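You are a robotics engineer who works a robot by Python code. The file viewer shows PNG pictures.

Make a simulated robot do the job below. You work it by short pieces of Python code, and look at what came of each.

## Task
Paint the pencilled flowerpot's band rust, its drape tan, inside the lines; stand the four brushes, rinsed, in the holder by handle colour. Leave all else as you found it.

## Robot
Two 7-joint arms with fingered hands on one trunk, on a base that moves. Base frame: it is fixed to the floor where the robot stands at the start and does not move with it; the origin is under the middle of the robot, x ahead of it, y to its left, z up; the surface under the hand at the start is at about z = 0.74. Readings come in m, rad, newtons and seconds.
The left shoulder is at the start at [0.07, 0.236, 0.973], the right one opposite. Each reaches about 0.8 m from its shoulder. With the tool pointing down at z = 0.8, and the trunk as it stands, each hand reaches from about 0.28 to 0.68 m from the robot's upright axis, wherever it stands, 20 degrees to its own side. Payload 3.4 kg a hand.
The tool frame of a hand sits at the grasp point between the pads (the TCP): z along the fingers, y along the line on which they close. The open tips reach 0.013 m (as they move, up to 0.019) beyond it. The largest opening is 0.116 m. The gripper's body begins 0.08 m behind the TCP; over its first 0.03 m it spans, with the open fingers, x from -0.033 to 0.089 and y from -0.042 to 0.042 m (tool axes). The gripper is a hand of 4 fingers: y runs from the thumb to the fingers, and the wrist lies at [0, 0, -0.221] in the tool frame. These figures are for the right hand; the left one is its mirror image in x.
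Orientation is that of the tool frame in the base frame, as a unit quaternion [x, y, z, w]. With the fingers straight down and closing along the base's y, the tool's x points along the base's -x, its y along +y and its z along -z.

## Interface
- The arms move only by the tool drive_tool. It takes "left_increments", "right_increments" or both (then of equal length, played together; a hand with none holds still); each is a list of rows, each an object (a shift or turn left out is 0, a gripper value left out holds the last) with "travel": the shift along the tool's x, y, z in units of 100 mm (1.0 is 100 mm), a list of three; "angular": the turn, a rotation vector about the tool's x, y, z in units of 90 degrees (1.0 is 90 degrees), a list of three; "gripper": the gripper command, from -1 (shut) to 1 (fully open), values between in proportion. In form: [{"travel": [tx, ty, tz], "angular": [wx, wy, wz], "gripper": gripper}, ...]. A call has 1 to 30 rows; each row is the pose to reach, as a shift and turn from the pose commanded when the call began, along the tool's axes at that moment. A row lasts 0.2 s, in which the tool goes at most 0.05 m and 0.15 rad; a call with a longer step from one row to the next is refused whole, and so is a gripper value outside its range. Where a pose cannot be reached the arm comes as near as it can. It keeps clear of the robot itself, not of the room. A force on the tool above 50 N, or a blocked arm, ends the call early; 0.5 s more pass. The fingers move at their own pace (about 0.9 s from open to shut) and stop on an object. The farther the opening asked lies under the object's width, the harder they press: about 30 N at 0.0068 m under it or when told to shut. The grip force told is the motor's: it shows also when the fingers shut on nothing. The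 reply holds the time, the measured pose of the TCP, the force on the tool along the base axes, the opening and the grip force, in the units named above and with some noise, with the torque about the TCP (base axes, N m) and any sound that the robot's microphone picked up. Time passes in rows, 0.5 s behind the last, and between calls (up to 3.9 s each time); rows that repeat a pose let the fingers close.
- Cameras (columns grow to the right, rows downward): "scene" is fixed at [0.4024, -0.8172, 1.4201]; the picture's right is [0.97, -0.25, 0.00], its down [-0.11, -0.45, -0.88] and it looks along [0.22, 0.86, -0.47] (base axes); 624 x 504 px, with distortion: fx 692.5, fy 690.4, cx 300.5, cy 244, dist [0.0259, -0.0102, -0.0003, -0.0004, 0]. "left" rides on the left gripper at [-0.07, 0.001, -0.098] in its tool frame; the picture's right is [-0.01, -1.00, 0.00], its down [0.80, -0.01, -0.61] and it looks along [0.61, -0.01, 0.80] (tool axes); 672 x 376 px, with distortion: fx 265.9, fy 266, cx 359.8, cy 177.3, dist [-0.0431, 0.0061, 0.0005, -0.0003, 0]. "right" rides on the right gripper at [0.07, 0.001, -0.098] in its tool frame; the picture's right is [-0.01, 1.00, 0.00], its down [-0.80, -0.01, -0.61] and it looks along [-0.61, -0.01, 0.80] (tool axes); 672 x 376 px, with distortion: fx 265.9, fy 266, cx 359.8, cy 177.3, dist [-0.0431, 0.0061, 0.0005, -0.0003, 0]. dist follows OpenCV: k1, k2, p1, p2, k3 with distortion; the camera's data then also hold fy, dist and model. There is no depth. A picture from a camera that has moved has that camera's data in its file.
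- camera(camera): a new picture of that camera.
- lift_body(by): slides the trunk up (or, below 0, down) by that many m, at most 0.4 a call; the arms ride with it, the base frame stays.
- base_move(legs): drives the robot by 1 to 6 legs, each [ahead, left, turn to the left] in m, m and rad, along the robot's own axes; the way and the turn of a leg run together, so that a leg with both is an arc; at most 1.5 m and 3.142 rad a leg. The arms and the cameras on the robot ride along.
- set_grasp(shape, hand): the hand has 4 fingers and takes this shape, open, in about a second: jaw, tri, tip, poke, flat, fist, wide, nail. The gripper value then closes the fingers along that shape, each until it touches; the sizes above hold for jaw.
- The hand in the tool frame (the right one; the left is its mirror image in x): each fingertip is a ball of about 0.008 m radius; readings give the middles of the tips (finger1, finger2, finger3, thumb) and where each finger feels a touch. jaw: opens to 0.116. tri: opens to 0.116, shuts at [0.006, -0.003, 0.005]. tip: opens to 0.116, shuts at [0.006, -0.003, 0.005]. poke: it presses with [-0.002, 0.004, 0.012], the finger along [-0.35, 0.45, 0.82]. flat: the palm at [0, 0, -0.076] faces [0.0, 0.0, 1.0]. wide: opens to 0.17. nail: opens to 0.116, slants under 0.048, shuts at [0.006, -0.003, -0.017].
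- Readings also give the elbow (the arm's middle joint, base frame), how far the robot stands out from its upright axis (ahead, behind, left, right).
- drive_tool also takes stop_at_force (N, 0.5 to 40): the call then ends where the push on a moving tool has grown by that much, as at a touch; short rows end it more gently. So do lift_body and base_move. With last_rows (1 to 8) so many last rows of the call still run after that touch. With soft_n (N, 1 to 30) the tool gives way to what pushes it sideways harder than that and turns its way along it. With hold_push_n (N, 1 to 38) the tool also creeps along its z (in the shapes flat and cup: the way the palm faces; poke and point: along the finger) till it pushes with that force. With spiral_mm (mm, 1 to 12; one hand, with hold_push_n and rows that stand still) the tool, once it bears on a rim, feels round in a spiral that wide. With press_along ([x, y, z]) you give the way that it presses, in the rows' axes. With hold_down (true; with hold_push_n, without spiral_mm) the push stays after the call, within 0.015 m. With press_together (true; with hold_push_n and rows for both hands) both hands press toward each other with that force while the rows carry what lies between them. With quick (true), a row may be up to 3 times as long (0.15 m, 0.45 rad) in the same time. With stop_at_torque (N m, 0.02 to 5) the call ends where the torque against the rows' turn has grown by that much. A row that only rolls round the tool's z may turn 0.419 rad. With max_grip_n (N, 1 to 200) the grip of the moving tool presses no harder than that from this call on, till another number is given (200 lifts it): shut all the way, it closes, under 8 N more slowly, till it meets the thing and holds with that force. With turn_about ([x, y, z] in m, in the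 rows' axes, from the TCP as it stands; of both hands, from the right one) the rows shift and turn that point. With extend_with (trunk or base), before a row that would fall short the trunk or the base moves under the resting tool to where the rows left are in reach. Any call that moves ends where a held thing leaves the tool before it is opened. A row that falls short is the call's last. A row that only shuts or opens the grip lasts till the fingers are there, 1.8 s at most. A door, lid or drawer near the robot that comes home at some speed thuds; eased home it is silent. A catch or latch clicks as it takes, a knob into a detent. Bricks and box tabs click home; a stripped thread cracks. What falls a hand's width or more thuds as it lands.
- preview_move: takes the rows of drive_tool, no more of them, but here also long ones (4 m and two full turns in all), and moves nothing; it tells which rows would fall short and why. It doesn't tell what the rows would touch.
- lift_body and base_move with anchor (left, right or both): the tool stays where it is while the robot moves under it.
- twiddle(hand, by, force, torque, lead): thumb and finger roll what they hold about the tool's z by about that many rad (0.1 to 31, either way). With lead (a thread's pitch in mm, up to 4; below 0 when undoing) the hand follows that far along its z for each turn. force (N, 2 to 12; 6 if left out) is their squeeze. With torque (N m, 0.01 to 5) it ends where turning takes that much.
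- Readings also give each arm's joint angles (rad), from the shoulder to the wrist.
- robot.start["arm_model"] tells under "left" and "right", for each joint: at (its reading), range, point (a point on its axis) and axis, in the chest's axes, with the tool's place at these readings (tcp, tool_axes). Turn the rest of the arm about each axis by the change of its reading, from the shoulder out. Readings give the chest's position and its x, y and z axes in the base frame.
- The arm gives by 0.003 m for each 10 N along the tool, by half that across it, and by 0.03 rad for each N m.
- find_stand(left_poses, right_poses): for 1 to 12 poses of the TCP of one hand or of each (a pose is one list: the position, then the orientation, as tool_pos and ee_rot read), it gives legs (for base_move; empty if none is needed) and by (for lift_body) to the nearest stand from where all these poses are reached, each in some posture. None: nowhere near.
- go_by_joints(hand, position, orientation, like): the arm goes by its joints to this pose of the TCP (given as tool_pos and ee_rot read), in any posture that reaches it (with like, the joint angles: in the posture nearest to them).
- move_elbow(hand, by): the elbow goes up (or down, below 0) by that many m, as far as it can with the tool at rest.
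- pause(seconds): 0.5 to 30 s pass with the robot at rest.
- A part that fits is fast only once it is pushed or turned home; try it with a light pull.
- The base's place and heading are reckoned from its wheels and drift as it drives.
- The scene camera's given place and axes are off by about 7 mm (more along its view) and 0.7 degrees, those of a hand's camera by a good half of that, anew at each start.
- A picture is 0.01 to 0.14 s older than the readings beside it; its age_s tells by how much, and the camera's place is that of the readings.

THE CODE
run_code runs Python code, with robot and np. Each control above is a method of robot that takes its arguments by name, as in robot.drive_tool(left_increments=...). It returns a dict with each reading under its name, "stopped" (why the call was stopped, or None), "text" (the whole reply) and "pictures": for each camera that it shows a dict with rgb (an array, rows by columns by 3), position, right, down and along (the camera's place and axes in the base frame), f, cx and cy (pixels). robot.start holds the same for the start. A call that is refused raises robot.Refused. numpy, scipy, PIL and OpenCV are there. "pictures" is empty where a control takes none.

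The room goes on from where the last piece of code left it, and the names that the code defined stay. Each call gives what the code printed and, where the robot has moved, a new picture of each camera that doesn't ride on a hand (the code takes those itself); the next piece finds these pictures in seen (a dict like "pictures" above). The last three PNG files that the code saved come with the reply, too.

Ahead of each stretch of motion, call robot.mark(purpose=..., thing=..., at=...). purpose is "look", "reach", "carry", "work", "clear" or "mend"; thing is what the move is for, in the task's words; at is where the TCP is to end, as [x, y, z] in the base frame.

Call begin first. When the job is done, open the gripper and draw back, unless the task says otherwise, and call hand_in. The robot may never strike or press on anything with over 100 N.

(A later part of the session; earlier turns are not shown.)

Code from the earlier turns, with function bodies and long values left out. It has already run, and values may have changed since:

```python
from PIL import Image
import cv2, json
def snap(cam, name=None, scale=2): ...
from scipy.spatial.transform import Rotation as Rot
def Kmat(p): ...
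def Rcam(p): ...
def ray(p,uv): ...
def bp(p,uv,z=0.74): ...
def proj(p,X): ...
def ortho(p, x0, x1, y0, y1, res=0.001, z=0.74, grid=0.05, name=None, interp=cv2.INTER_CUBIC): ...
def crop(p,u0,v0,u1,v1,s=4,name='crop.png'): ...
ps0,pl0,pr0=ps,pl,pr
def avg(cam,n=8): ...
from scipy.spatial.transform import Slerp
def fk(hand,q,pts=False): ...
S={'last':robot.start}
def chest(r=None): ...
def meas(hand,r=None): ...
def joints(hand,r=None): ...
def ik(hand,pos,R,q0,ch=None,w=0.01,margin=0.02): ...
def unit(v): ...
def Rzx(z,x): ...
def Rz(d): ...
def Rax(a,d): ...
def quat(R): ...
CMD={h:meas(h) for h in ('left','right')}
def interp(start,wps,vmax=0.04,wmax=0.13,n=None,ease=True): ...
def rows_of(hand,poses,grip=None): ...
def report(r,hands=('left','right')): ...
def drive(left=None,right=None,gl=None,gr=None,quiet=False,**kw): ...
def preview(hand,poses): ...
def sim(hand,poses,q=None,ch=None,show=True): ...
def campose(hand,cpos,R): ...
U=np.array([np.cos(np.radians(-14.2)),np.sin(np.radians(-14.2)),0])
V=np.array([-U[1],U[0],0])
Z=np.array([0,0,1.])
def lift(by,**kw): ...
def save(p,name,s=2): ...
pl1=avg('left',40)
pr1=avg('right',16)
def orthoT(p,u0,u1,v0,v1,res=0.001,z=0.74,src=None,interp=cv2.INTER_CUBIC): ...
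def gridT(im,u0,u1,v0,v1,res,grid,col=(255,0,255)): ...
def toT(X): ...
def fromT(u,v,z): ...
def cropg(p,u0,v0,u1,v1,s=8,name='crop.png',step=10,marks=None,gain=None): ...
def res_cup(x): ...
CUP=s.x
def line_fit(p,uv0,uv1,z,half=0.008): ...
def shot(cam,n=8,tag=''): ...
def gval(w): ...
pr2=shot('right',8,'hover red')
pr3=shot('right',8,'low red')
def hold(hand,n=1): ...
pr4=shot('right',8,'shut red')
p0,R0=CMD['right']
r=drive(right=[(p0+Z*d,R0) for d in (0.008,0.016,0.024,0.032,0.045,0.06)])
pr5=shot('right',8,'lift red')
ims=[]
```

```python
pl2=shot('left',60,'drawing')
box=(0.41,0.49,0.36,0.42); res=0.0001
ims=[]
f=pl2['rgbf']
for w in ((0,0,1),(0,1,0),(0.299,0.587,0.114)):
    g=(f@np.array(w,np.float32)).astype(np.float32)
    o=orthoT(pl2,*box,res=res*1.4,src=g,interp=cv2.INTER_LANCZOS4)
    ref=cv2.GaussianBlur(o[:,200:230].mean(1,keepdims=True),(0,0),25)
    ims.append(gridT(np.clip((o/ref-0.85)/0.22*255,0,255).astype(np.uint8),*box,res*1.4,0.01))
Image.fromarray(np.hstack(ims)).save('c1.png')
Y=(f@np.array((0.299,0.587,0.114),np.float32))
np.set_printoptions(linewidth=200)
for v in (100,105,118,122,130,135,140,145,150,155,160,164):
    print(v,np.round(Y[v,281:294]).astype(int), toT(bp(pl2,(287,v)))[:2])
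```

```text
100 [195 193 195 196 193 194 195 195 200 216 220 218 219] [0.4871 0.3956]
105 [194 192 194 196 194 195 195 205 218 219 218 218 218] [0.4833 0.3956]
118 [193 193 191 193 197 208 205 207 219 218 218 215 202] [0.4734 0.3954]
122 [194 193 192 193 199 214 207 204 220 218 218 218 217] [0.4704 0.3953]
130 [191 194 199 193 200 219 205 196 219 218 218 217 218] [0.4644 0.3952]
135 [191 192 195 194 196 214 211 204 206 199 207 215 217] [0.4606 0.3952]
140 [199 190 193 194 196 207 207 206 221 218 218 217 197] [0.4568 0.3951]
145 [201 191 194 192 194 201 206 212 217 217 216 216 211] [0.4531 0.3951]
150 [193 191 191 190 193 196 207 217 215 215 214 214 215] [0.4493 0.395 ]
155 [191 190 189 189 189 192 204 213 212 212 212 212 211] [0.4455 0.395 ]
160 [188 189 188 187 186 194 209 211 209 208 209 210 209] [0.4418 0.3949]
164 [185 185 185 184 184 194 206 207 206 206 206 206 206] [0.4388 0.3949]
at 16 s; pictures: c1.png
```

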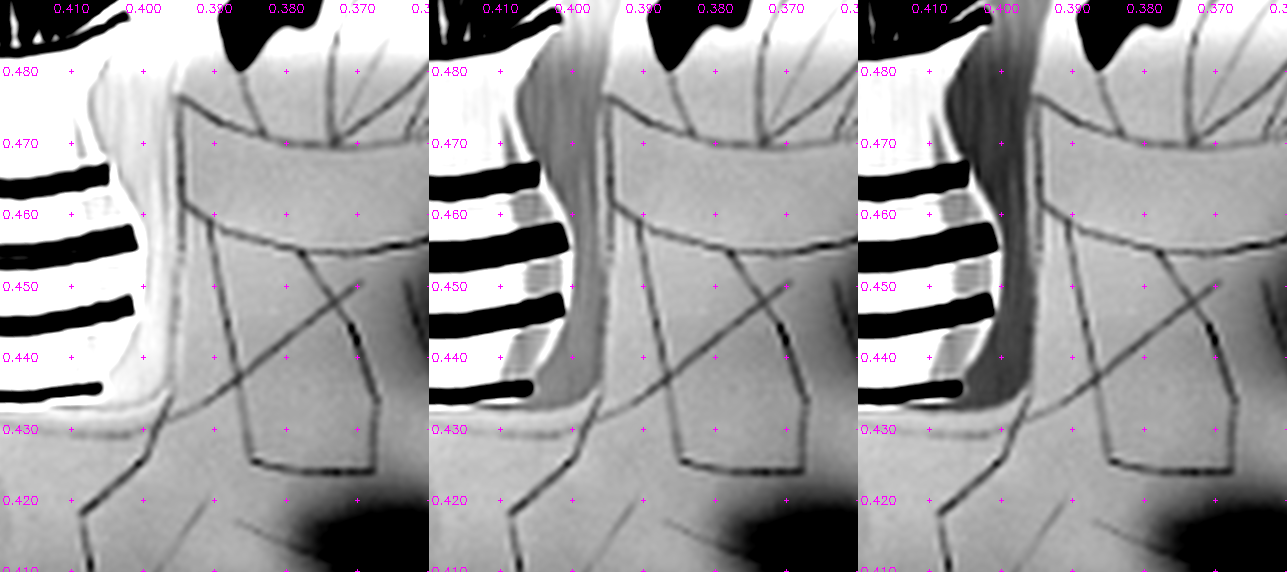

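```python
def hand_pts(hand,shape='nail',brush=None):
    s=1 if hand=='right' else -1; P=[]
    for x in (-0.019,0.019):
        for sy in (-1,1):
            if shape=='nail': P+=[(x,sy*0.008,-0.018,0.009),(x,sy*0.033,-0.03,0.010),(x,sy*0.055,-0.045,0.013),(x,sy*0.04,-0.075,0.014)]
            elif shape=='jaw': P+=[(x,sy*0.013,0.005,0.009),(x,sy*0.025,-0.02,0.010),(x,sy*0.04,-0.045,0.013),(x,sy*0.035,-0.075,0.014)]
            else: P+=[(x,sy*0.066,0.005,0.009),(x,sy*0.06,-0.02,0.010),(x,sy*0.055,-0.045,0.013),(x,sy*0.035,-0.075,0.014)]
    P+=[(0,0,-0.11,0.045),(s*0.073,0.015,-0.10,0.018),(s*0.073,-0.015,-0.10,0.018),(0,0,-0.165,0.045),(0,0,-0.221,0.06)]
    if brush is not None:
        for x in np.linspace(brush[0],brush[1],9): P.append((x,0,brush[2],0.004))
    return np.array(P)
HOLD=dict(u=(0.68,0.74),v=(0.285,0.50),z=0.81)
def boxd(T,u,v,zt):
    d=np.stack([np.maximum(u[0]-T[:,0],T[:,0]-u[1]),np.maximum(v[0]-T[:,1],T[:,1]-v[1]),T[:,2]-zt],1)
    return np.linalg.norm(np.maximum(d,0),axis=1)+np.minimum(d.max(1),0)
def clear(X,rad):
    T=toT(X); out={}
    out['table']=boxd(T,(0.228,0.95),(-0.395,1.25),0.74)
    rr=np.hypot(T[:,0]-CUP[0],T[:,1]-CUP[1])-0.041; dz=T[:,2]-0.836
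    out['cup']=np.hypot(np.maximum(rr,0),np.maximum(dz,0))+np.minimum(np.maximum(rr,dz),0)
    out['sharp']=boxd(T,(0.735,0.88),(-0.335,-0.22),0.86)
    out['holder']=boxd(T,HOLD['u'],HOLD['v'],HOLD['z'])
    out['wall']=0.93-T[:,0]
    return {k:float((v-rad).min()) for k,v in out.items()}
def check(hand,poses,P,q=None,ch=None,step=1,show=True):
    q=joints(hand) if q is None else q; cp,cR=ch or chest(); worst={}
    for i,(p,R) in enumerate(poses):
        q,e1,e2=ik(hand,p,R,q,ch); J=fk(hand,q,True)[2]@cR.T+cp
        X=np.vstack([p+P[:,:3]@R.T,[J[3]+(J[5]-J[3])*t for t in (0,.25,.5,.75)]]); rad=np.r_[P[:,3],[0.06,0.055,0.05,0.05]]
        c=clear(X,rad)
        for k in c: worst[k]=min(worst.get(k,9),c[k])
        if show and (i%step==0 or i==len(poses)-1): print(i,np.round(toT(p),3),np.round(q,2),round(e1,3),round(e2,2),'elb',np.round(toT(J[3]),2),{k:round(v,3) for k,v in c.items() if v<0.05})
    print('worst',{k:round(v,3) for k,v in worst.items()}); return q
Xb=np.array([1.,0,0]); Yb=np.array([0,1.,0])
HP=np.array([0.46,-0.02,0.89])      # brush axis point level with the right TCP
dirR=unit([0.0,1,0])
R_hr=Rzx(dirR,Z); p_hr=HP+dirR*0.010
p0,R0=CMD['right']
ax=Rot.from_matrix(R_hr@R0.T).as_rotvec(); print(ax,np.linalg.norm(ax))
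for sgn in (1,-1):
    ang=np.linalg.norm(ax); a=unit(ax); rv=a*ang if sgn==1 else a*(ang-2*np.pi)
    Rs=lambda t:Rot.from_rotvec(rv*t).as_matrix()@R0
    w1=fromT(0.53,-0.20,0.81)
    wps=[(w1,R0)]+[(w1+(p_hr-w1)*t+Z*0.035*np.sin(np.pi*t),Rs(t)) for t in np.linspace(0,1,7)[1:]]
    path=interp(CMD['right'],wps,vmax=0.025,wmax=0.13)
    print(sgn,len(path)); check('right',path,hand_pts('right','nail',(-0.103,0.096,-0.01)),step=3)
```

```text
[ 0.2956  2.0722 -2.0663] 2.9412580122739342
1 27
0 [ 0.548 -0.247  0.769] [ 1.31  1.2  -1.55  1.65  1.46 -1.35 -2.39] 0.0 0.0 elb [ 0.31 -0.42  1.06] {'table': 0.035, 'cup': 0.017}
3 [ 0.529 -0.195  0.813] [ 1.38  1.13 -1.51  1.75  1.5  -1.5  -2.2 ] 0.0 0.0 elb [ 0.32 -0.41  1.07] {}
6 [ 0.518 -0.155  0.837] [ 1.42  0.92 -1.49  1.49  1.72 -1.72 -1.97] 0.0 0.0 elb [ 0.36 -0.36  1.07] {}
9 [ 0.507 -0.116  0.858] [ 1.42  0.74 -1.48  1.22  1.93 -1.87 -1.73] 0.0 0.0 elb [ 0.38 -0.32  1.06] {}
12 [ 0.497 -0.076  0.875] [ 1.38  0.62 -1.45  1.    2.15 -1.94 -1.46] 0.0 0.0 elb [ 0.39 -0.29  1.05] {}
15 [ 0.486 -0.036  0.887] [ 1.31  0.58 -1.41  0.93  2.36 -1.91 -1.15] 0.0 0.0 elb [ 0.39 -0.28  1.03] {}
18 [0.475 0.004 0.894] [ 1.21  0.62 -1.37  1.03  2.57 -1.73 -0.83] 0.0 0.0 elb [ 0.38 -0.29  1.01] {}
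21 [0.464 0.044 0.894] [ 1.1   0.72 -1.35  1.24  2.73 -1.42 -0.58] 0.0 0.0 elb [ 0.36 -0.32  1.  ] {}
24 [0.454 0.083 0.892] [ 0.96  0.81 -1.32  1.5   2.84 -1.03 -0.38] 0.0 0.0 elb [ 0.34 -0.34  0.98] {'table': 0.046}
26 [0.448 0.103 0.89 ] [ 0.85  0.82 -1.25  1.63  2.84 -0.81 -0.27] 0.0 0.0 elb [ 0.33 -0.35  0.96] {'table': 0.043}
worst {'table': 0.035, 'cup': 0.017, 'sharp': 0.105, 'holder': 0.264, 'wall': 0.215}
-1 30
0 [ 0.548 -0.247  0.769] [ 1.31  1.2  -1.55  1.65  1.46 -1.35 -2.39] 0.0 0.0 elb [ 0.31 -0.42  1.06] {'table': 0.035, 'cup': 0.017}
3 [ 0.529 -0.196  0.813] [ 1.38  1.18 -1.52  1.83  1.44 -1.44 -2.24] 0.0 0.0 elb [ 0.31 -0.42  1.07] {}
6 [ 0.519 -0.16   0.834] [ 1.38  1.28 -1.51  2.12  1.22 -1.28 -2.28] 0.0 0.0 elb [ 0.29 -0.43  1.07] {}
9 [ 0.51  -0.125  0.853] [ 1.35  1.37 -1.54  2.34  0.94 -1.1  -2.34] 0.0 0.0 elb [ 0.27 -0.45  1.07] {}
12 [ 0.5  -0.09  0.87] [ 1.28  1.44 -1.58  2.46  0.61 -0.86 -2.41] 0.0 0.0 elb [ 0.25 -0.46  1.07] {}
15 [ 0.491 -0.055  0.883] [ 1.19  1.46 -1.63  2.48  0.19 -0.59 -2.41] 0.0 0.0 elb [ 0.24 -0.46  1.07] {}
18 [ 0.482 -0.02   0.89 ] [ 1.03  1.42 -1.57  2.39 -0.42 -0.34 -2.19] 0.0 0.0 elb [ 0.25 -0.46  1.06] {}
21 [0.472 0.015 0.894] [ 0.91  1.32 -1.49  2.22 -1.7  -0.21 -1.25] 0.0 0.0 elb [ 0.27 -0.44  1.03] {}
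24 [0.463 0.05  0.894] [ 1.24  1.15 -1.84  2.01 -2.41 -0.45 -0.76] 0.0 0.0 elb [ 0.31 -0.41  1.04] {}
27 [0.453 0.086 0.891] [ 1.35  0.93 -1.93  1.76 -2.69 -0.7  -0.71] 0.0 0.0 elb [ 0.35 -0.37  1.04] {'table': 0.045}
29 [0.448 0.103 0.89 ] [ 1.38  0.81 -1.95  1.63 -2.79 -0.82 -0.72] 0.0 0.0 elb [ 0.37 -0.34  1.04] {'table': 0.043}
worst {'table': 0.035, 'cup': 0.017, 'sharp': 0.118, 'holder': 0.264, 'wall': 0.313}
at 16 s; pictures: none, as the robot has not moved
```

```python
cands={}
for sgn in (1,-1):
    ang=np.linalg.norm(ax); a=unit(ax); rv=a*ang if sgn==1 else a*(ang-2*np.pi)
    Rs=lambda t:Rot.from_rotvec(rv*t).as_matrix()@R0
    w1=fromT(0.53,-0.20,0.81)
    wps=[(w1,R0)]+[(w1+(p_hr-w1)*t+Z*0.035*np.sin(np.pi*t),Rs(t)) for t in np.linspace(0,1,7)[1:]]
    cands[sgn]=interp(CMD['right'],wps,vmax=0.025,wmax=0.13)
    print(sgn,len(cands[sgn]),preview('right',cands[sgn]))
R_hl=Rzx(-dirR,-Z); p_hl=HP+Z*0.019+dirR*0.055
pathL=interp(CMD['left'],[(np.array([0.48,0.17,0.89]),Slerp([0,1],Rot.from_matrix([CMD['left'][1],R_hl]))(0.55).as_matrix()),(p_hl,R_hl)])
print(len(pathL),preview('left',pathL))
check('left',pathL,hand_pts('left','open'),step=2)
```

```text
1 27 every row is in reach
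right fingertips at the last pose, as now bent (base frame): [[0.466, -0.03, 0.909], [0.467, -0.029, 0.871], [0.453, -0.029, 0.871], [0.454, -0.03, 0.909]]
-1 30 every row is in reach
right fingertips at the last pose, as now bent (base frame): [[0.466, -0.03, 0.909], [0.467, -0.029, 0.871], [0.453, -0.029, 0.871], [0.454, -0.03, 0.909]]
14 every row is in reach
left fingertips at the last pose, as now bent (base frame): [[0.525, 0.03, 0.929], [0.526, 0.03, 0.891], [0.394, 0.029, 0.891], [0.393, 0.029, 0.929]]
0 [0.433 0.336 0.825] [ 1.06  1.27 -1.35  2.2   0.81 -0.9   2.41] 0.0 0.0 elb [0.04 0.51 1.05] {}
2 [0.43  0.32  0.844] [ 1.05  1.38 -1.36  2.21  0.97 -0.61  2.17] 0.0 0.0 elb [0.02 0.52 1.06] {}
4 [0.427 0.304 0.864] [ 1.05  1.44 -1.38  2.18  1.42 -0.37  1.64] 0.0 0.0 elb [0.   0.52 1.07] {}
6 [0.425 0.288 0.884] [ 0.88  1.44 -1.22  2.09  2.23 -0.36  0.73] 0.0 0.0 elb [-0.    0.52  1.06] {}
8 [0.427 0.251 0.894] [ 0.71  1.31 -1.05  2.    2.57 -0.5   0.28] 0.0 0.0 elb [0.02 0.51 1.03] {}
10 [0.431 0.205 0.901] [ 0.66  1.12 -0.99  1.88  2.65 -0.66  0.07] 0.0 0.0 elb [0.05 0.5  0.99] {}
12 [0.436 0.158 0.907] [ 0.68  0.91 -0.98  1.71  2.66 -0.85 -0.08] 0.0 0.0 elb [0.09 0.47 0.96] {}
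13 [0.437 0.147 0.909] [ 0.69  0.85 -0.99  1.67  2.66 -0.9  -0.11] 0.0 0.0 elb [0.1  0.46 0.95] {}
worst {'table': 0.058, 'cup': 0.428, 'sharp': 0.436, 'holder': 0.199, 'wall': 0.418}
at 16 s; pictures: scene
```

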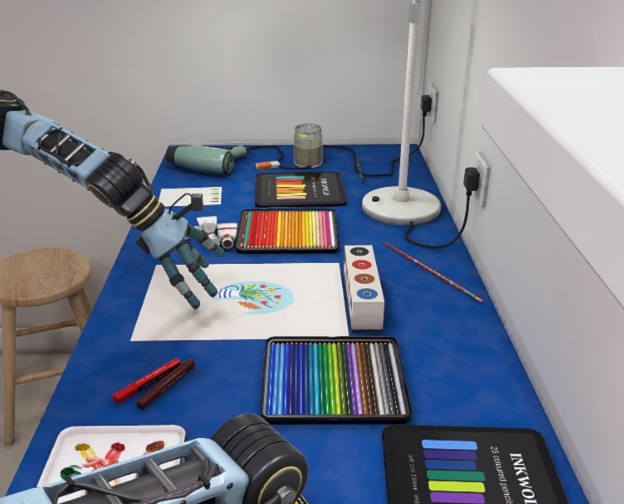

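```python
pathR=cands[1]
robot.mark(purpose='carry',thing='red brush to the left hand',at=p_hr.tolist())
r=drive(right=pathR[:4])
print(r.get('right_touch'))
t=r.get('right_touch')
if t and any(x is not None for x in t):
    n=len(pathR)-4
    pathL=interp(CMD['left'],[(np.array([0.48,0.17,0.89]),Slerp([0,1],Rot.from_matrix([CMD['left'][1],R_hl]))(0.55).as_matrix()),(p_hl,R_hl)],n=n)
    r=drive(right=pathR[4:],left=pathL,gl=list(np.linspace(1,gval(0.03),n)))
    print(r.get('right_touch'),r['left_fingertips'],r['right_fingertips'])
pr6=shot('right',8,'handover red'); save(pr6,'right.png'); pl6=shot('left',8,'handover red'); save(pl6,'left.png')
```

```text
t 17.6 stopped None
  right [ 0.4644 -0.3189  0.8132] dp mm [-0.3 -0.1  0.2] drot [-0.004 -0.005  0.001] F [0.0, -0.1, 0.2] w 0.0001 gf 5.0 q [1.365, 1.145, -1.492, 1.766, 1.485, -1.499, -2.203]
[None, [-0.0217, 0.0035, -0.0111], [-0.0221, -0.0028, -0.0106], None]
t 22.8 stopped None
  left [0.459  0.0345 0.9114] dp mm [-1.  -0.5  2.4] drot [0.003 0.001 0.003] F [-0.1, 0.1, -0.5] w 0.03 gf 0.1 q [0.578, 0.803, -0.831, 1.689, 2.515, -0.93, -0.007]
  right [ 0.4609 -0.0116  0.8899] dp mm [ 0.9 -1.6 -0.1] drot [-0.    -0.    -0.004] F [-0.3, -0.7, -0.5] w 0.0001 gf 5.0 q [0.588, 0.733, -0.887, 1.635, 2.499, -0.901, -0.052]
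None [[-0.0192, 0.0232, 0.0034], [0.0187, 0.0229, 0.0046], [0.0192, -0.0237, 0.0036], [-0.0186, -0.0236, 0.0058]] [[0.0192, 0.0052, -0.0182], [-0.0195, 0.0055, -0.0192], [-0.0186, -0.0053, -0.0194], [0.0187, -0.0054, -0.0177]]
at 23 s; pictures: scene, right.png, left.png
```

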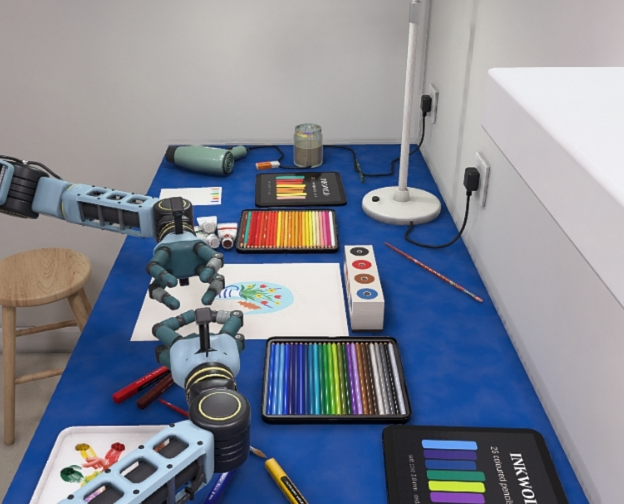

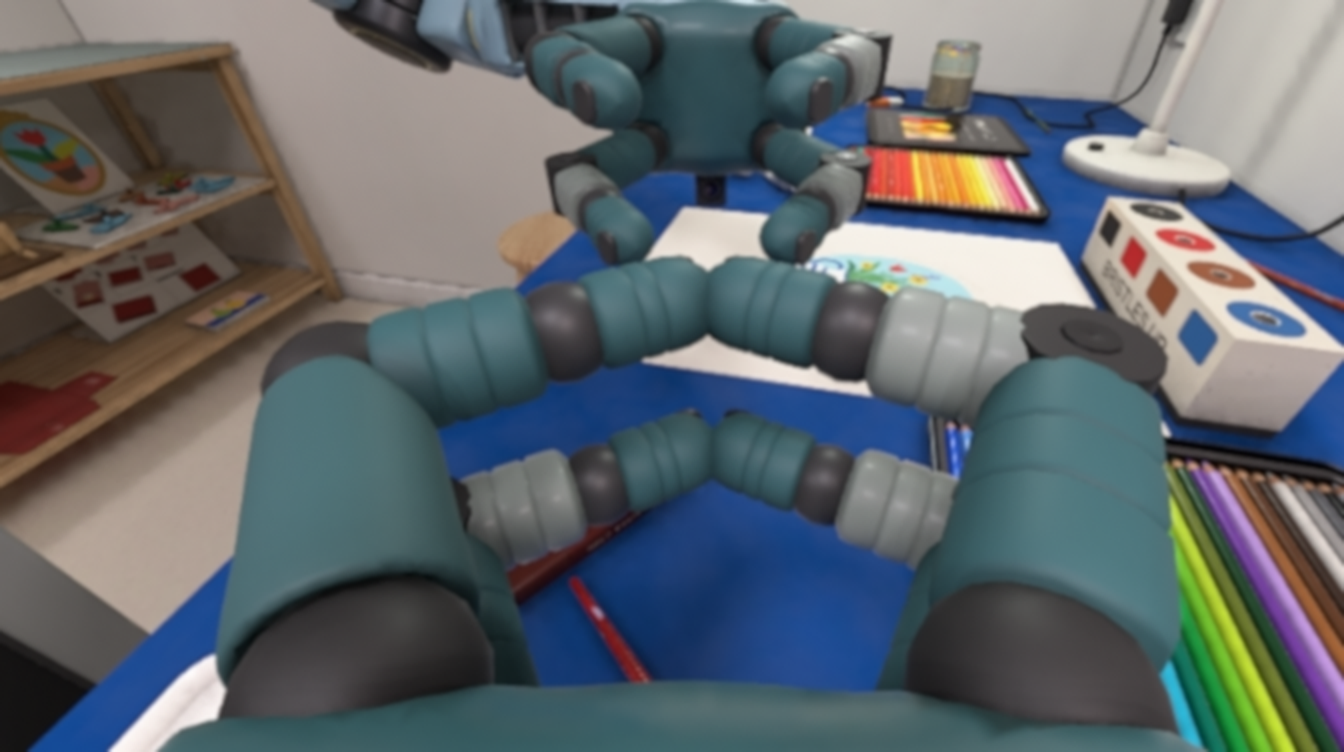

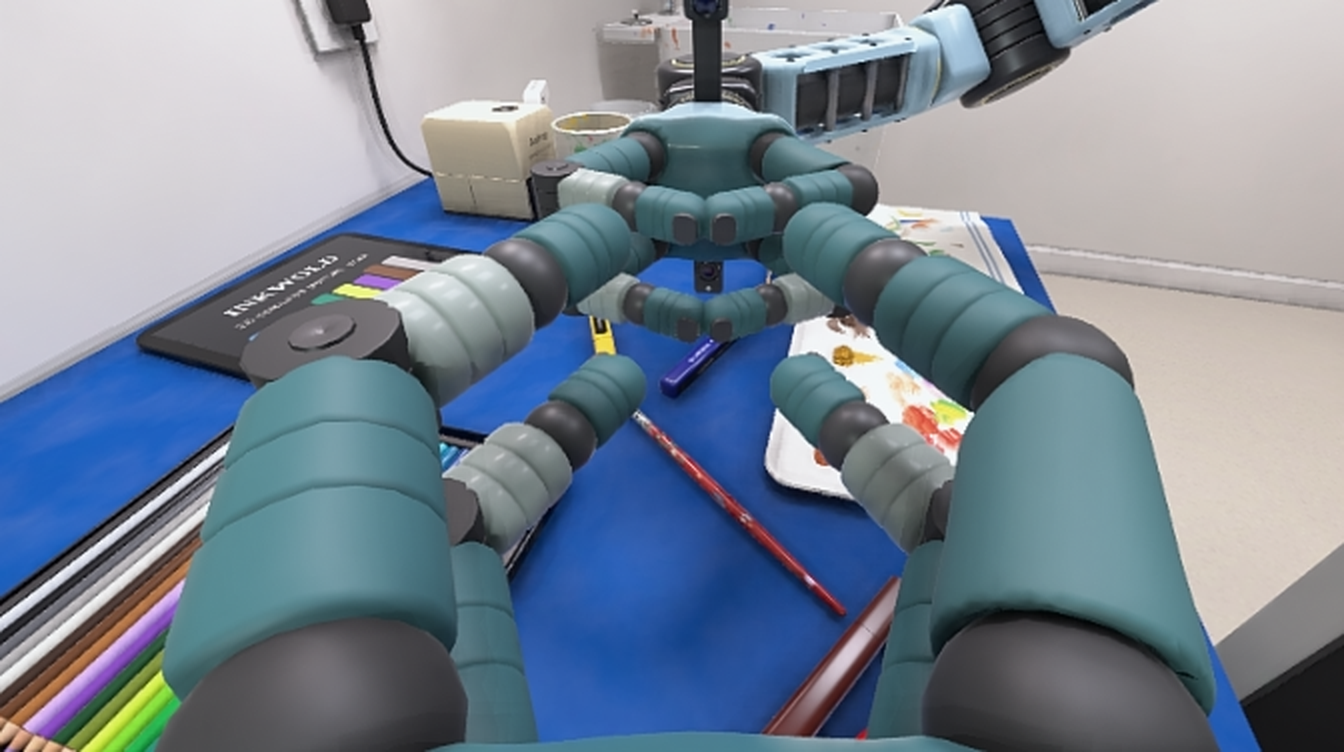

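```python
print(S['last']['text'][-700:])
bx=(0.30,0.66,-0.14,0.22); res=0.0004
Image.fromarray(gridT(orthoT(pl6,*bx,res=res,z=0.744),*bx,res,0.02)).save('c1.png')
ps2=avg('scene',8)
Image.fromarray(gridT(orthoT(ps2,*bx,res=res,z=0.744),*bx,res,0.02)).save('c2.png')
cropg(pl6,290,70,420,185,9,'c3.png',step=0,gain=(20,200))
def to_tool_plane(p,hand,uv,x):
    tp,tR=meas(hand,p['read']); d=ray(p,uv)@tR; o=tR.T@(p['position']-tp); t=(x-o[0])/d[:,0]; return o+d*t[:,None]
print(to_tool_plane(pl6,'left',np.array([(592,238),(525,280),(340,345),(822,238),(888,278),(1050,360)])/2,-0.019))
print(to_tool_plane(pl6,'left',np.array([(616,384),(562,430),(440,510),(800,384),(853,430),(950,510)])/2,0.019))
```

```text
01, 0.01]
right_gripper_width: 0.0001
right_grasp_force: 5.0
right_shape: nail
right_fingertips: [[0.0192, 0.0052, -0.0182], [-0.0195, 0.0055, -0.0192], [-0.0186, -0.0053, -0.0194], [0.0187, -0.0054, -0.0177]]
right_joint angles: [0.588, 0.733, -0.887, 1.635, 2.499, -0.901, -0.052]
right_elbow: [0.2052, -0.4054, 0.9199]
left joints allow a turn about the tool's z of: [3.316, -3.142]
right joints allow a turn about the tool's z of: [3.142, -3.142]
trunk travel left (down, up): [-0.6, 0.34]
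robot x, y, heading: [-0.002, -0.0006, -0.002]
stands out: [0.524, 0.263, 0.496, 0.48]
chest position: [0.0032, -0.0002, 1.0928]
chest axes: [[1.0, 0.0, -0.0024], [0.0, 1.0, -0.0001], [0.0024, 0.0001, 1.0]]
[[-0.019   0.0273  0.0079]
 [-0.019   0.0364 -0.0105]
 [-0.019   0.06   -0.0314]
 [-0.019  -0.0225  0.0091]
 [-0.019  -0.0325 -0.0083]
 [-0.019  -0.0517 -0.0336]]
[[ 0.019   0.0255  0.0041]
 [ 0.019   0.0354 -0.0122]
 [ 0.019   0.0544 -0.0344]
 [ 0.019  -0.0211  0.0047]
 [ 0.019  -0.0314 -0.0115]
 [ 0.019  -0.0465 -0.0336]]
at 23 s; pictures: c1.png, c2.png, c3.png
```

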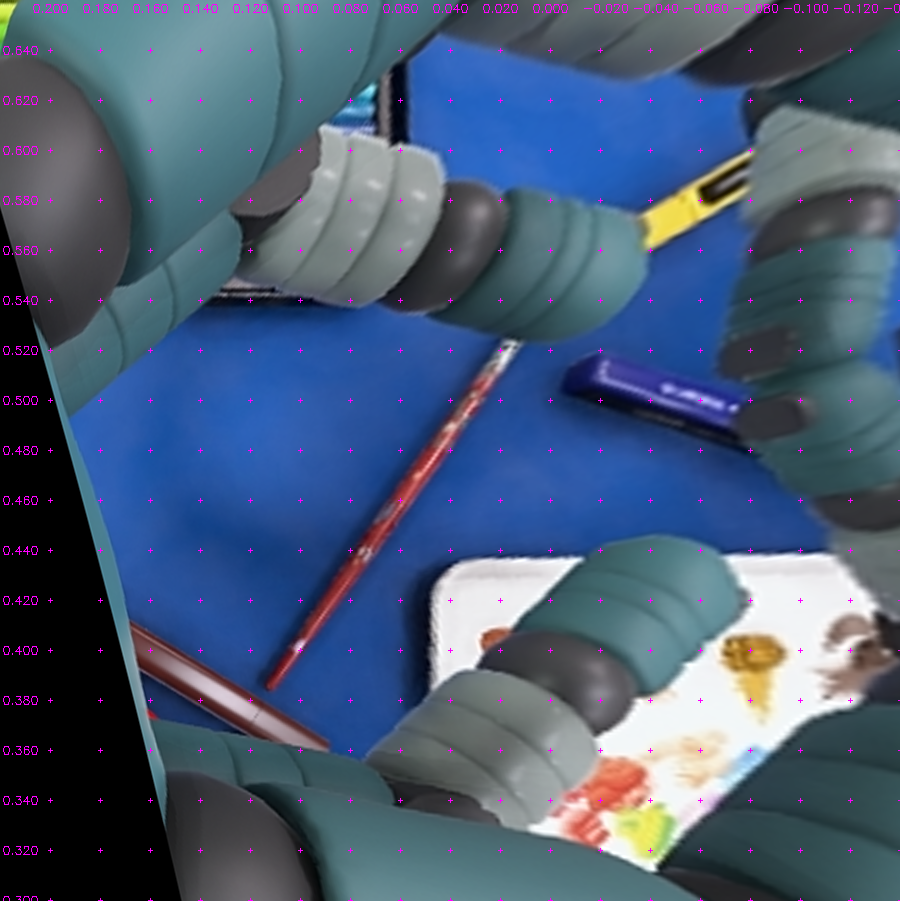

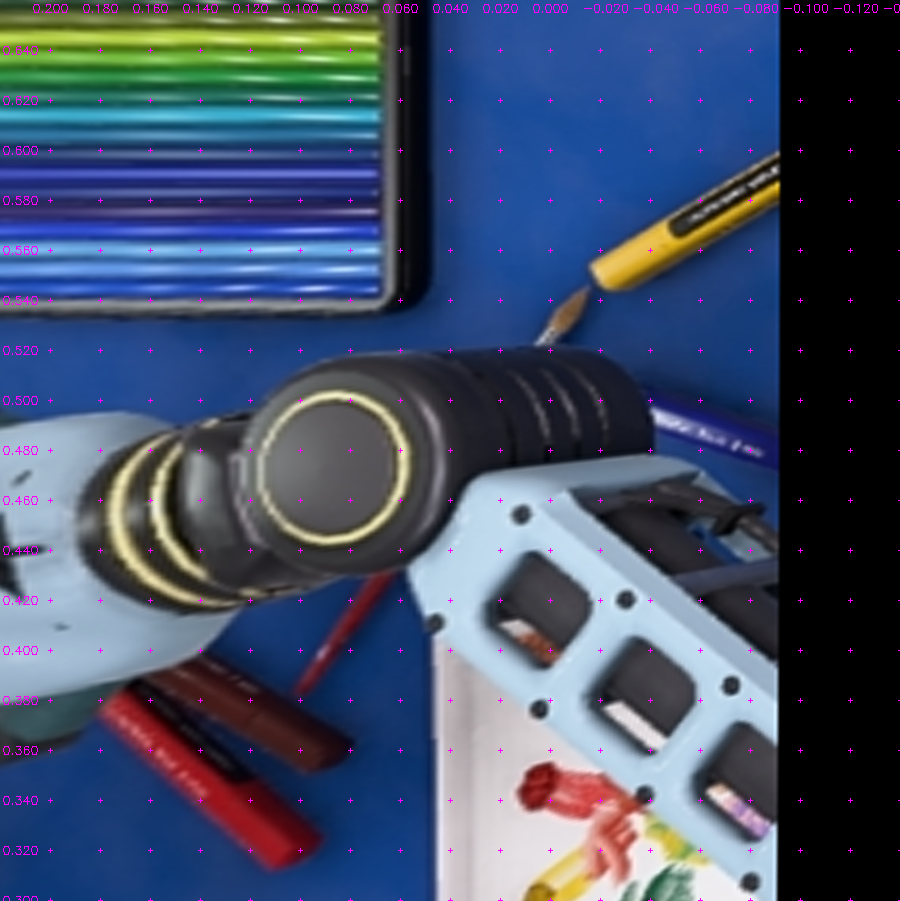

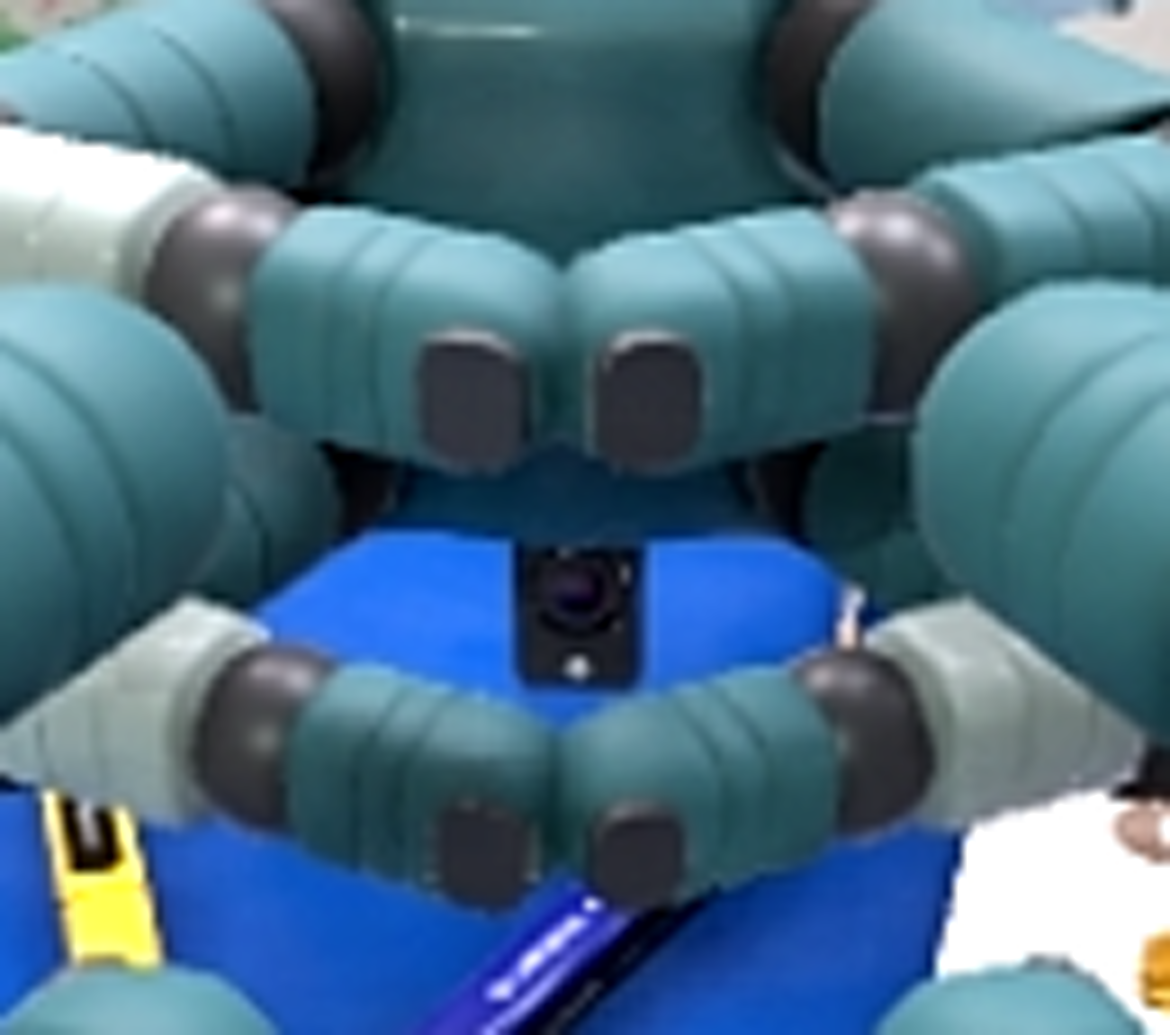

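```python
from scipy.ndimage import map_coordinates
def profile(p,a,b,z,half=0.008,res=0.0001):
    a=np.array(a,float);b=np.array(b,float); d=unit(b-a); n=np.cross(Z,d); L=np.linalg.norm(b-a)
    s=np.arange(-0.01,L+0.01,res*2); t=np.arange(-half,half,res*2)
    X=a+s[None,:,None]*d+t[:,None,None]*n; X[...,2]=z
    uv=proj(p,X.reshape(-1,3)).reshape(len(t),len(s),2).astype(np.float32)
    im=cv2.remap(p['rgb'],uv[...,0],uv[...,1],cv2.INTER_CUBIC)
    im=np.clip(im.astype(float)*1.3,0,255).astype(np.uint8)
    for k in range(0,int(L*100)+1):
        c=int((k/100+0.01)/(res*2)); cv2.line(im,(c,0),(c,6),(255,255,0),1); cv2.putText(im,str(k),(c+2,12),0,0.35,(255,255,0),1)
    for m in (-0.005,0,0.005): cv2.line(im,(0,int((m+half)/(res*2))),(20,int((m+half)/(res*2))),(255,255,0),1)
    return im
ims=[]
for p in (pr2,pr3,pr4):
    ims.append(profile(p,fromT(0.5615,-0.1555,0),fromT(0.553,-0.354,0),0.744))
ims.append(profile(pl6,fromT(0.550,-0.003,0),fromT(0.386,0.111,0),0.744))
for p in (pr0,pr2,pr3):
    ims.append(profile(p,fromT(0.470-(0.011 if p is pr0 else 0),-0.170,0),fromT(0.488-(0.011 if p is pr0 else 0),-0.358,0),0.743))
for p in (pr0,pr1,pr2):
    ims.append(profile(p,fromT(0.600-(0.01 if p is pr0 else 0),-0.156,0),fromT(0.623-(0.01 if p is pr0 else 0),-0.367,0),0.745,half=0.01))
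W=max(i.shape[1] for i in ims)
Image.fromarray(np.vstack([np.pad(i,((0,4),(0,W-i.shape[1]),(0,0))) for i in ims])).save('c1.png')
```

```text
at 23 s; pictures: c1.png
```

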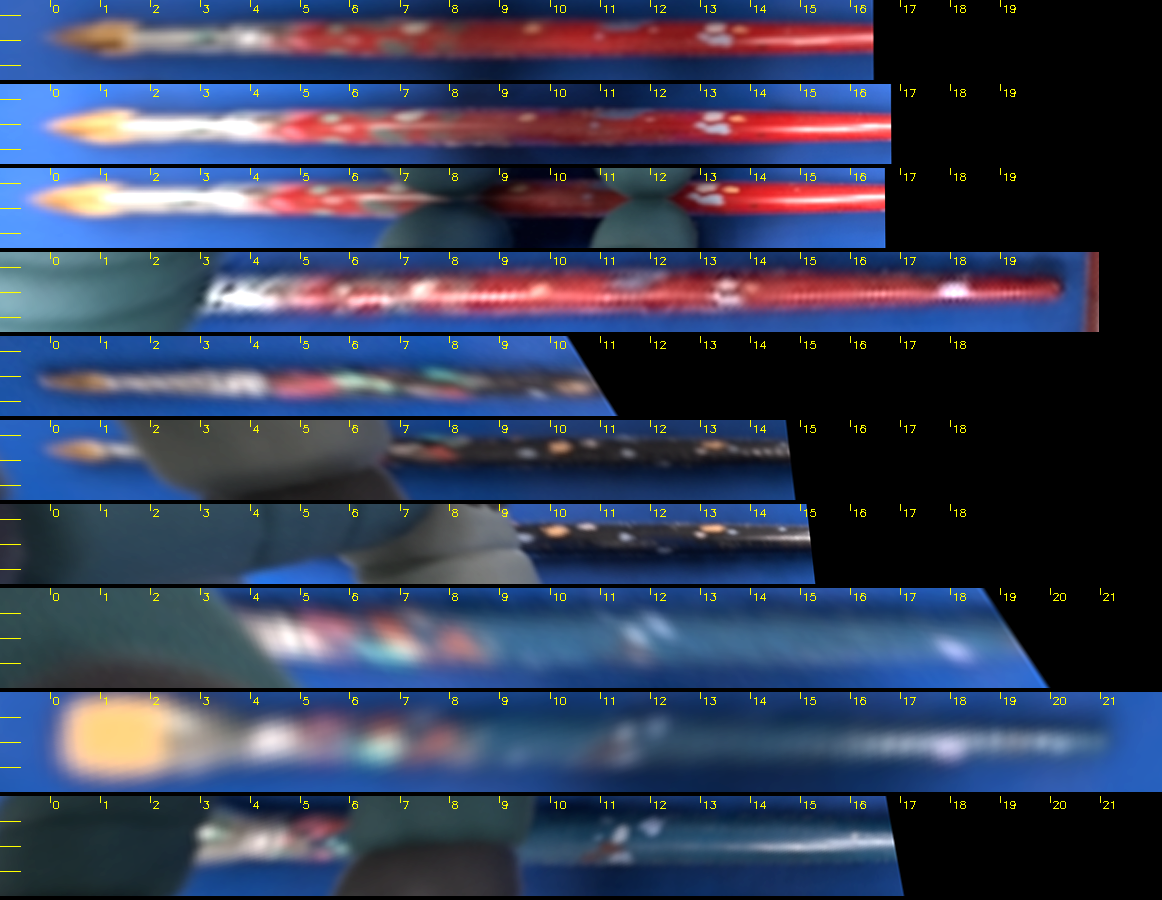

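```python
def azT(a): return U*np.cos(np.radians(a))+V*np.sin(np.radians(a))
DC=fromT(0.43,0.365,0.74)
camp=DC+azT(135)*0.27+Z*0.17
pit=np.radians(12); zt=-azT(135)*np.cos(pit)-Z*np.sin(pit)
RL_post=Rzx(zt,-Z); pL_post=campose('left',camp,RL_post)
tipR=fromT(0.549,-0.007,0.744); endR=fromT(0.385,0.107,0.744)
hd=unit(endR-tipR); Rg=Rzx(-Z,hd); hov=tipR+hd*0.10; hov[2]=0.775
pathR=interp(CMD['right'],[(hov+Z*0.05,Slerp([0,1],Rot.from_matrix([CMD['right'][1],Rg]))(0.85).as_matrix()),(hov,Rg)])
n=len(pathR)
pathL=interp(CMD['left'],[(np.array([0.43,0.25,0.89]),Slerp([0,1],Rot.from_matrix([CMD['left'][1],RL_post]))(0.5).as_matrix()),(pL_post,RL_post)],n=n)
print(n,pL_post,preview('left',pathL),preview('right',pathR))
check('left',pathL,hand_pts('left','open'),step=4); check('right',pathR,hand_pts('right','nail'),step=4)
```

```text
15 [0.4089 0.4099 0.8212] every row is in reach
left fingertips at the last pose, as now bent (base frame): [[0.431, 0.414, 0.841], [0.427, 0.421, 0.803], [0.387, 0.398, 0.803], [0.392, 0.39, 0.84]] every row is in reach
right fingertips at the last pose, as now bent (base frame): [[0.458, -0.049, 0.793], [0.482, -0.078, 0.794], [0.473, -0.086, 0.794], [0.449, -0.057, 0.793]]
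0 [0.432 0.16  0.908] [ 0.55  0.83 -0.81  1.69  2.54 -0.95 -0.03] 0.0 0.0 elb [0.08 0.46 0.93] {}
4 [0.39  0.263 0.898] [ 0.3   1.16 -0.62  1.78  2.75 -0.98 -0.18] 0.0 0.0 elb [0.01 0.5  0.98] {}
8 [0.348 0.366 0.882] [-0.29  1.29 -0.08  1.71  2.84 -1.1  -0.28] 0.0 0.0 elb [-0.05  0.5   1.01] {}
12 [0.31  0.462 0.838] [-0.59  1.24  0.2   1.49  2.83 -1.21 -0.37] 0.0 0.0 elb [-0.07  0.49  1.01] {}
14 [0.296 0.498 0.821] [-0.59  1.22  0.2   1.38  2.83 -1.25 -0.41] 0.0 0.0 elb [-0.08  0.49  1.  ] {}
worst {'table': 0.053, 'cup': 0.443, 'sharp': 0.451, 'holder': 0.216, 'wall': 0.424}
0 [0.449 0.101 0.887] [ 0.63  0.74 -0.92  1.63  2.46 -0.92 -0.02] 0.0 0.0 elb [ 0.31 -0.34  0.93] {}
4 [0.455 0.083 0.865] [ 0.93  0.78 -1.1   1.63  2.12 -1.06  0.18] 0.0 0.0 elb [ 0.34 -0.34  0.98] {}
8 [0.462 0.065 0.844] [ 1.17  0.71 -1.27  1.65  1.79 -1.26  0.33] 0.0 0.0 elb [ 0.37 -0.31  1.01] {}
12 [0.467 0.05  0.811] [ 1.33  0.56 -1.46  1.66  1.49 -1.45  0.43] 0.0 0.0 elb [ 0.39 -0.27  1.04] {}
14 [0.467 0.05  0.775] [ 1.33  0.46 -1.57  1.62  1.35 -1.48  0.45] 0.0 0.0 elb [ 0.39 -0.24  1.03] {'table': 0.044}
worst {'table': 0.044, 'cup': 0.148, 'sharp': 0.191, 'holder': 0.248, 'wall': 0.339}
at 23 s; pictures: scene
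```

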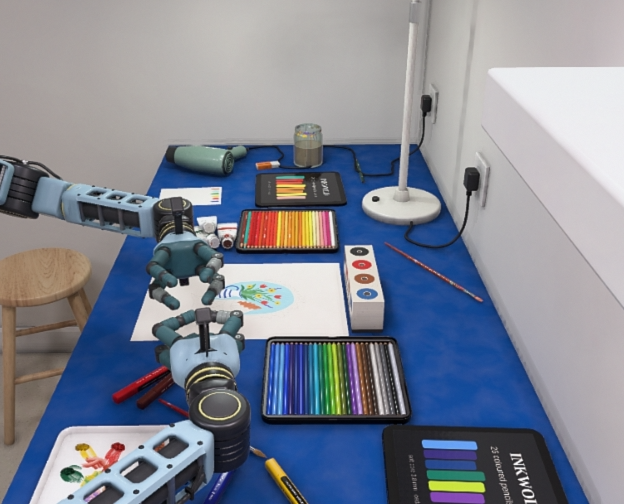

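```python
hov=tipR+hd*0.079; hov[2]=0.768
pathR=interp(CMD['right'],[(hov+Z*0.055,Slerp([0,1],Rot.from_matrix([CMD['right'][1],Rg]))(0.85).as_matrix()),(hov,Rg)],n=n)
robot.mark(purpose='mend',thing='fallen red brush',at=[hov[0],hov[1],0.731])
r=drive(right=pathR,left=pathL,gl=list(np.linspace(gval(0.03),1,n)),gr=gval(0.018))
print(r['right_fingertips'])
pr7=shot('right',8,'hover red 2'); save(pr7,'right.png'); pl7=shot('left',8,'post'); save(pl7,'left.png')
```

```text
t 27.3 stopped None
  left [0.4088 0.4102 0.8238] dp mm [-0.1  0.3  2.6] drot [0.004 0.003 0.004] F [-0.2, 0.6, -1.1] w 0.1157 gf 0.2 q [-0.469, 0.981, 0.38, 1.408, 2.471, -1.344, -0.187]
  right [ 0.4781 -0.0834  0.7667] dp mm [-0.6 -1.6 -1.3] drot [-0.003 -0.001 -0.   ] F [0.8, 0.5, -0.8] w 0.0174 gf 0.0 q [1.318, 0.496, -1.564, 1.59, 1.34, -1.463, 0.391]
[[0.0186, 0.017, -0.0167], [-0.0193, 0.0164, -0.0174], [-0.0191, -0.0166, -0.0175], [0.0192, -0.017, -0.0166]]
at 27 s; pictures: scene, right.png, left.png
```

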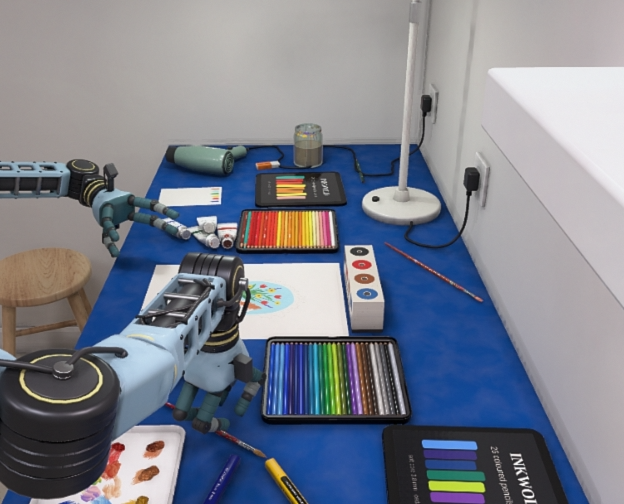

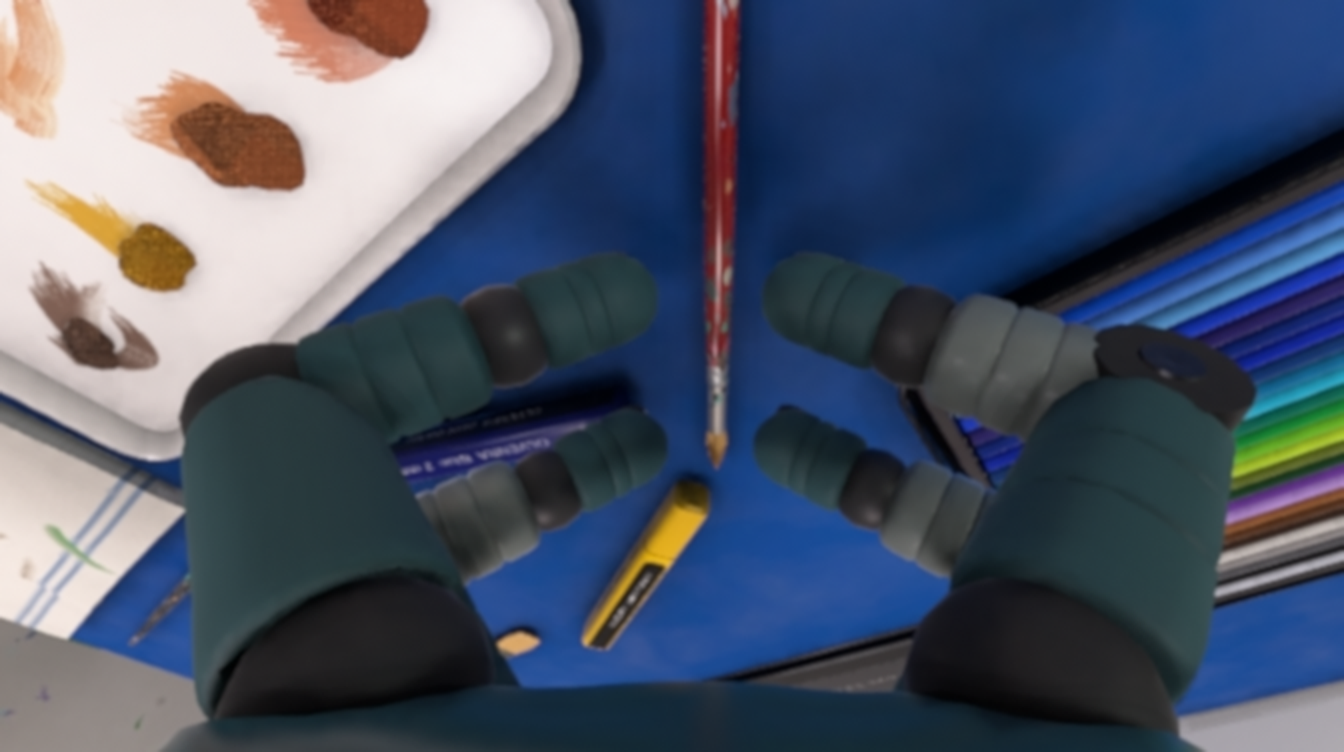

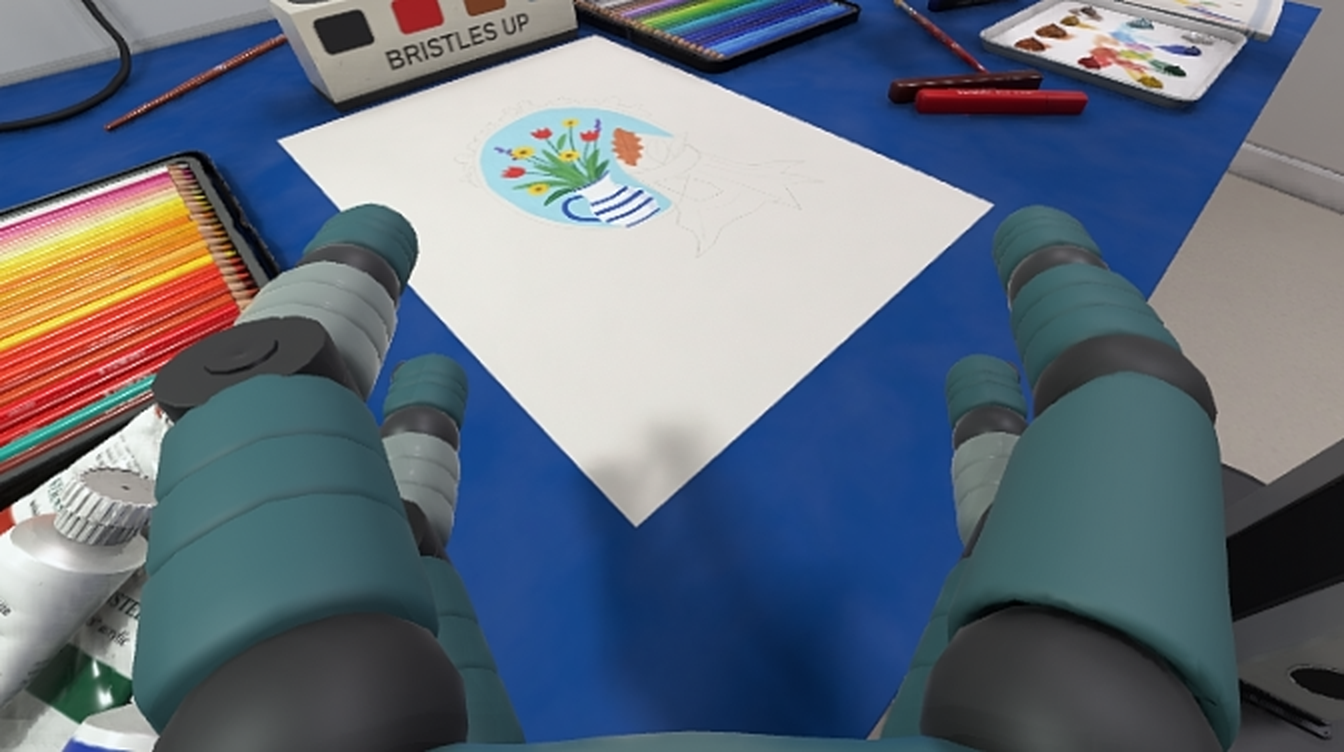

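```python
def fing(r,h='right'):
    print('  w',r[h+'_gripper_width'],'gf',r[h+'_grasp_force'],'meanF',r.get(h+'_mean force'),'\n  tips',r[h+'_fingertips'],'\n  touch',r.get(h+'_touch'))
p0,R0=CMD['right']
tgt=p0+R0[:,1]*0.0022; tgt[2]=0.7325
r=drive(right=interp(CMD['right'],[(tgt,R0)],vmax=0.014)); fing(r)
r=drive(right=hold('right',5),hold_push_n=4); fing(r)
r=drive(right=hold('right',4),gr=-1,hold_push_n=4,max_grip_n=15); fing(r)
pr8=shot('right',8,'shut red 2'); save(pr8,'right.png')
```

```text
t 28.6 stopped None
  right [ 0.4821 -0.0825  0.7331] dp mm [ 1.8 -2.1  0.6] drot [-0.003 -0.001 -0.   ] F [-0.1, -0.7, 0.9] w 0.0174 gf 0.1 q [1.258, 0.463, -1.59, 1.52, 1.293, -1.401, 0.368]
  w 0.0174 gf 0.1 meanF None 
  tips [[0.0186, 0.017, -0.0167], [-0.0193, 0.0164, -0.0174], [-0.0191, -0.0166, -0.0175], [0.0192, -0.017, -0.0166]] 
  touch [None, None, None, [0.02, -0.0148, -0.0083]]
t 30.0 stopped None
  right [ 0.4819 -0.0817  0.7321] dp mm [ 1.6 -1.3 -0.4] drot [-0.001 -0.002 -0.   ] F [0.8, -0.2, 4.0] w 0.0188 gf 0.0 q [1.257, 0.463, -1.588, 1.517, 1.292, -1.398, 0.367]
  w 0.0188 gf 0.0 meanF [0.42, 0.16, 3.05] 
  tips [[0.0189, 0.0167, -0.018], [-0.019, 0.0173, -0.0183], [-0.0193, -0.0166, -0.0182], [0.0188, -0.0176, -0.018]] 
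  touch [[0.0201, 0.0141, -0.0086], None, [-0.0166, -0.0143, -0.0087], [0.0191, -0.0146, -0.0091]]
t 31.4 stopped None
  right [ 0.4816 -0.0822  0.7301] dp mm [-0.3 -0.5 -2. ] drot [0. 0. 0.] F [0.1, 0.0, 2.6] w 0.0028 gf 4.9 q [1.255, 0.463, -1.59, 1.517, 1.29, -1.396, 0.367]
  w 0.0028 gf 4.9 meanF [-0.02, 0.04, 3.07] 
  tips [[0.0192, 0.0081, -0.0189], [-0.019, 0.0073, -0.0173], [-0.0188, -0.0073, -0.0199], [0.0192, -0.0079, -0.0192]] 
  touch [[0.0188, 0.0028, -0.0152], [-0.0176, 0.0028, -0.0153], [-0.0176, -0.0029, -0.0156], [0.0193, -0.0031, -0.015]]
at 31 s; pictures: scene, right.png
```

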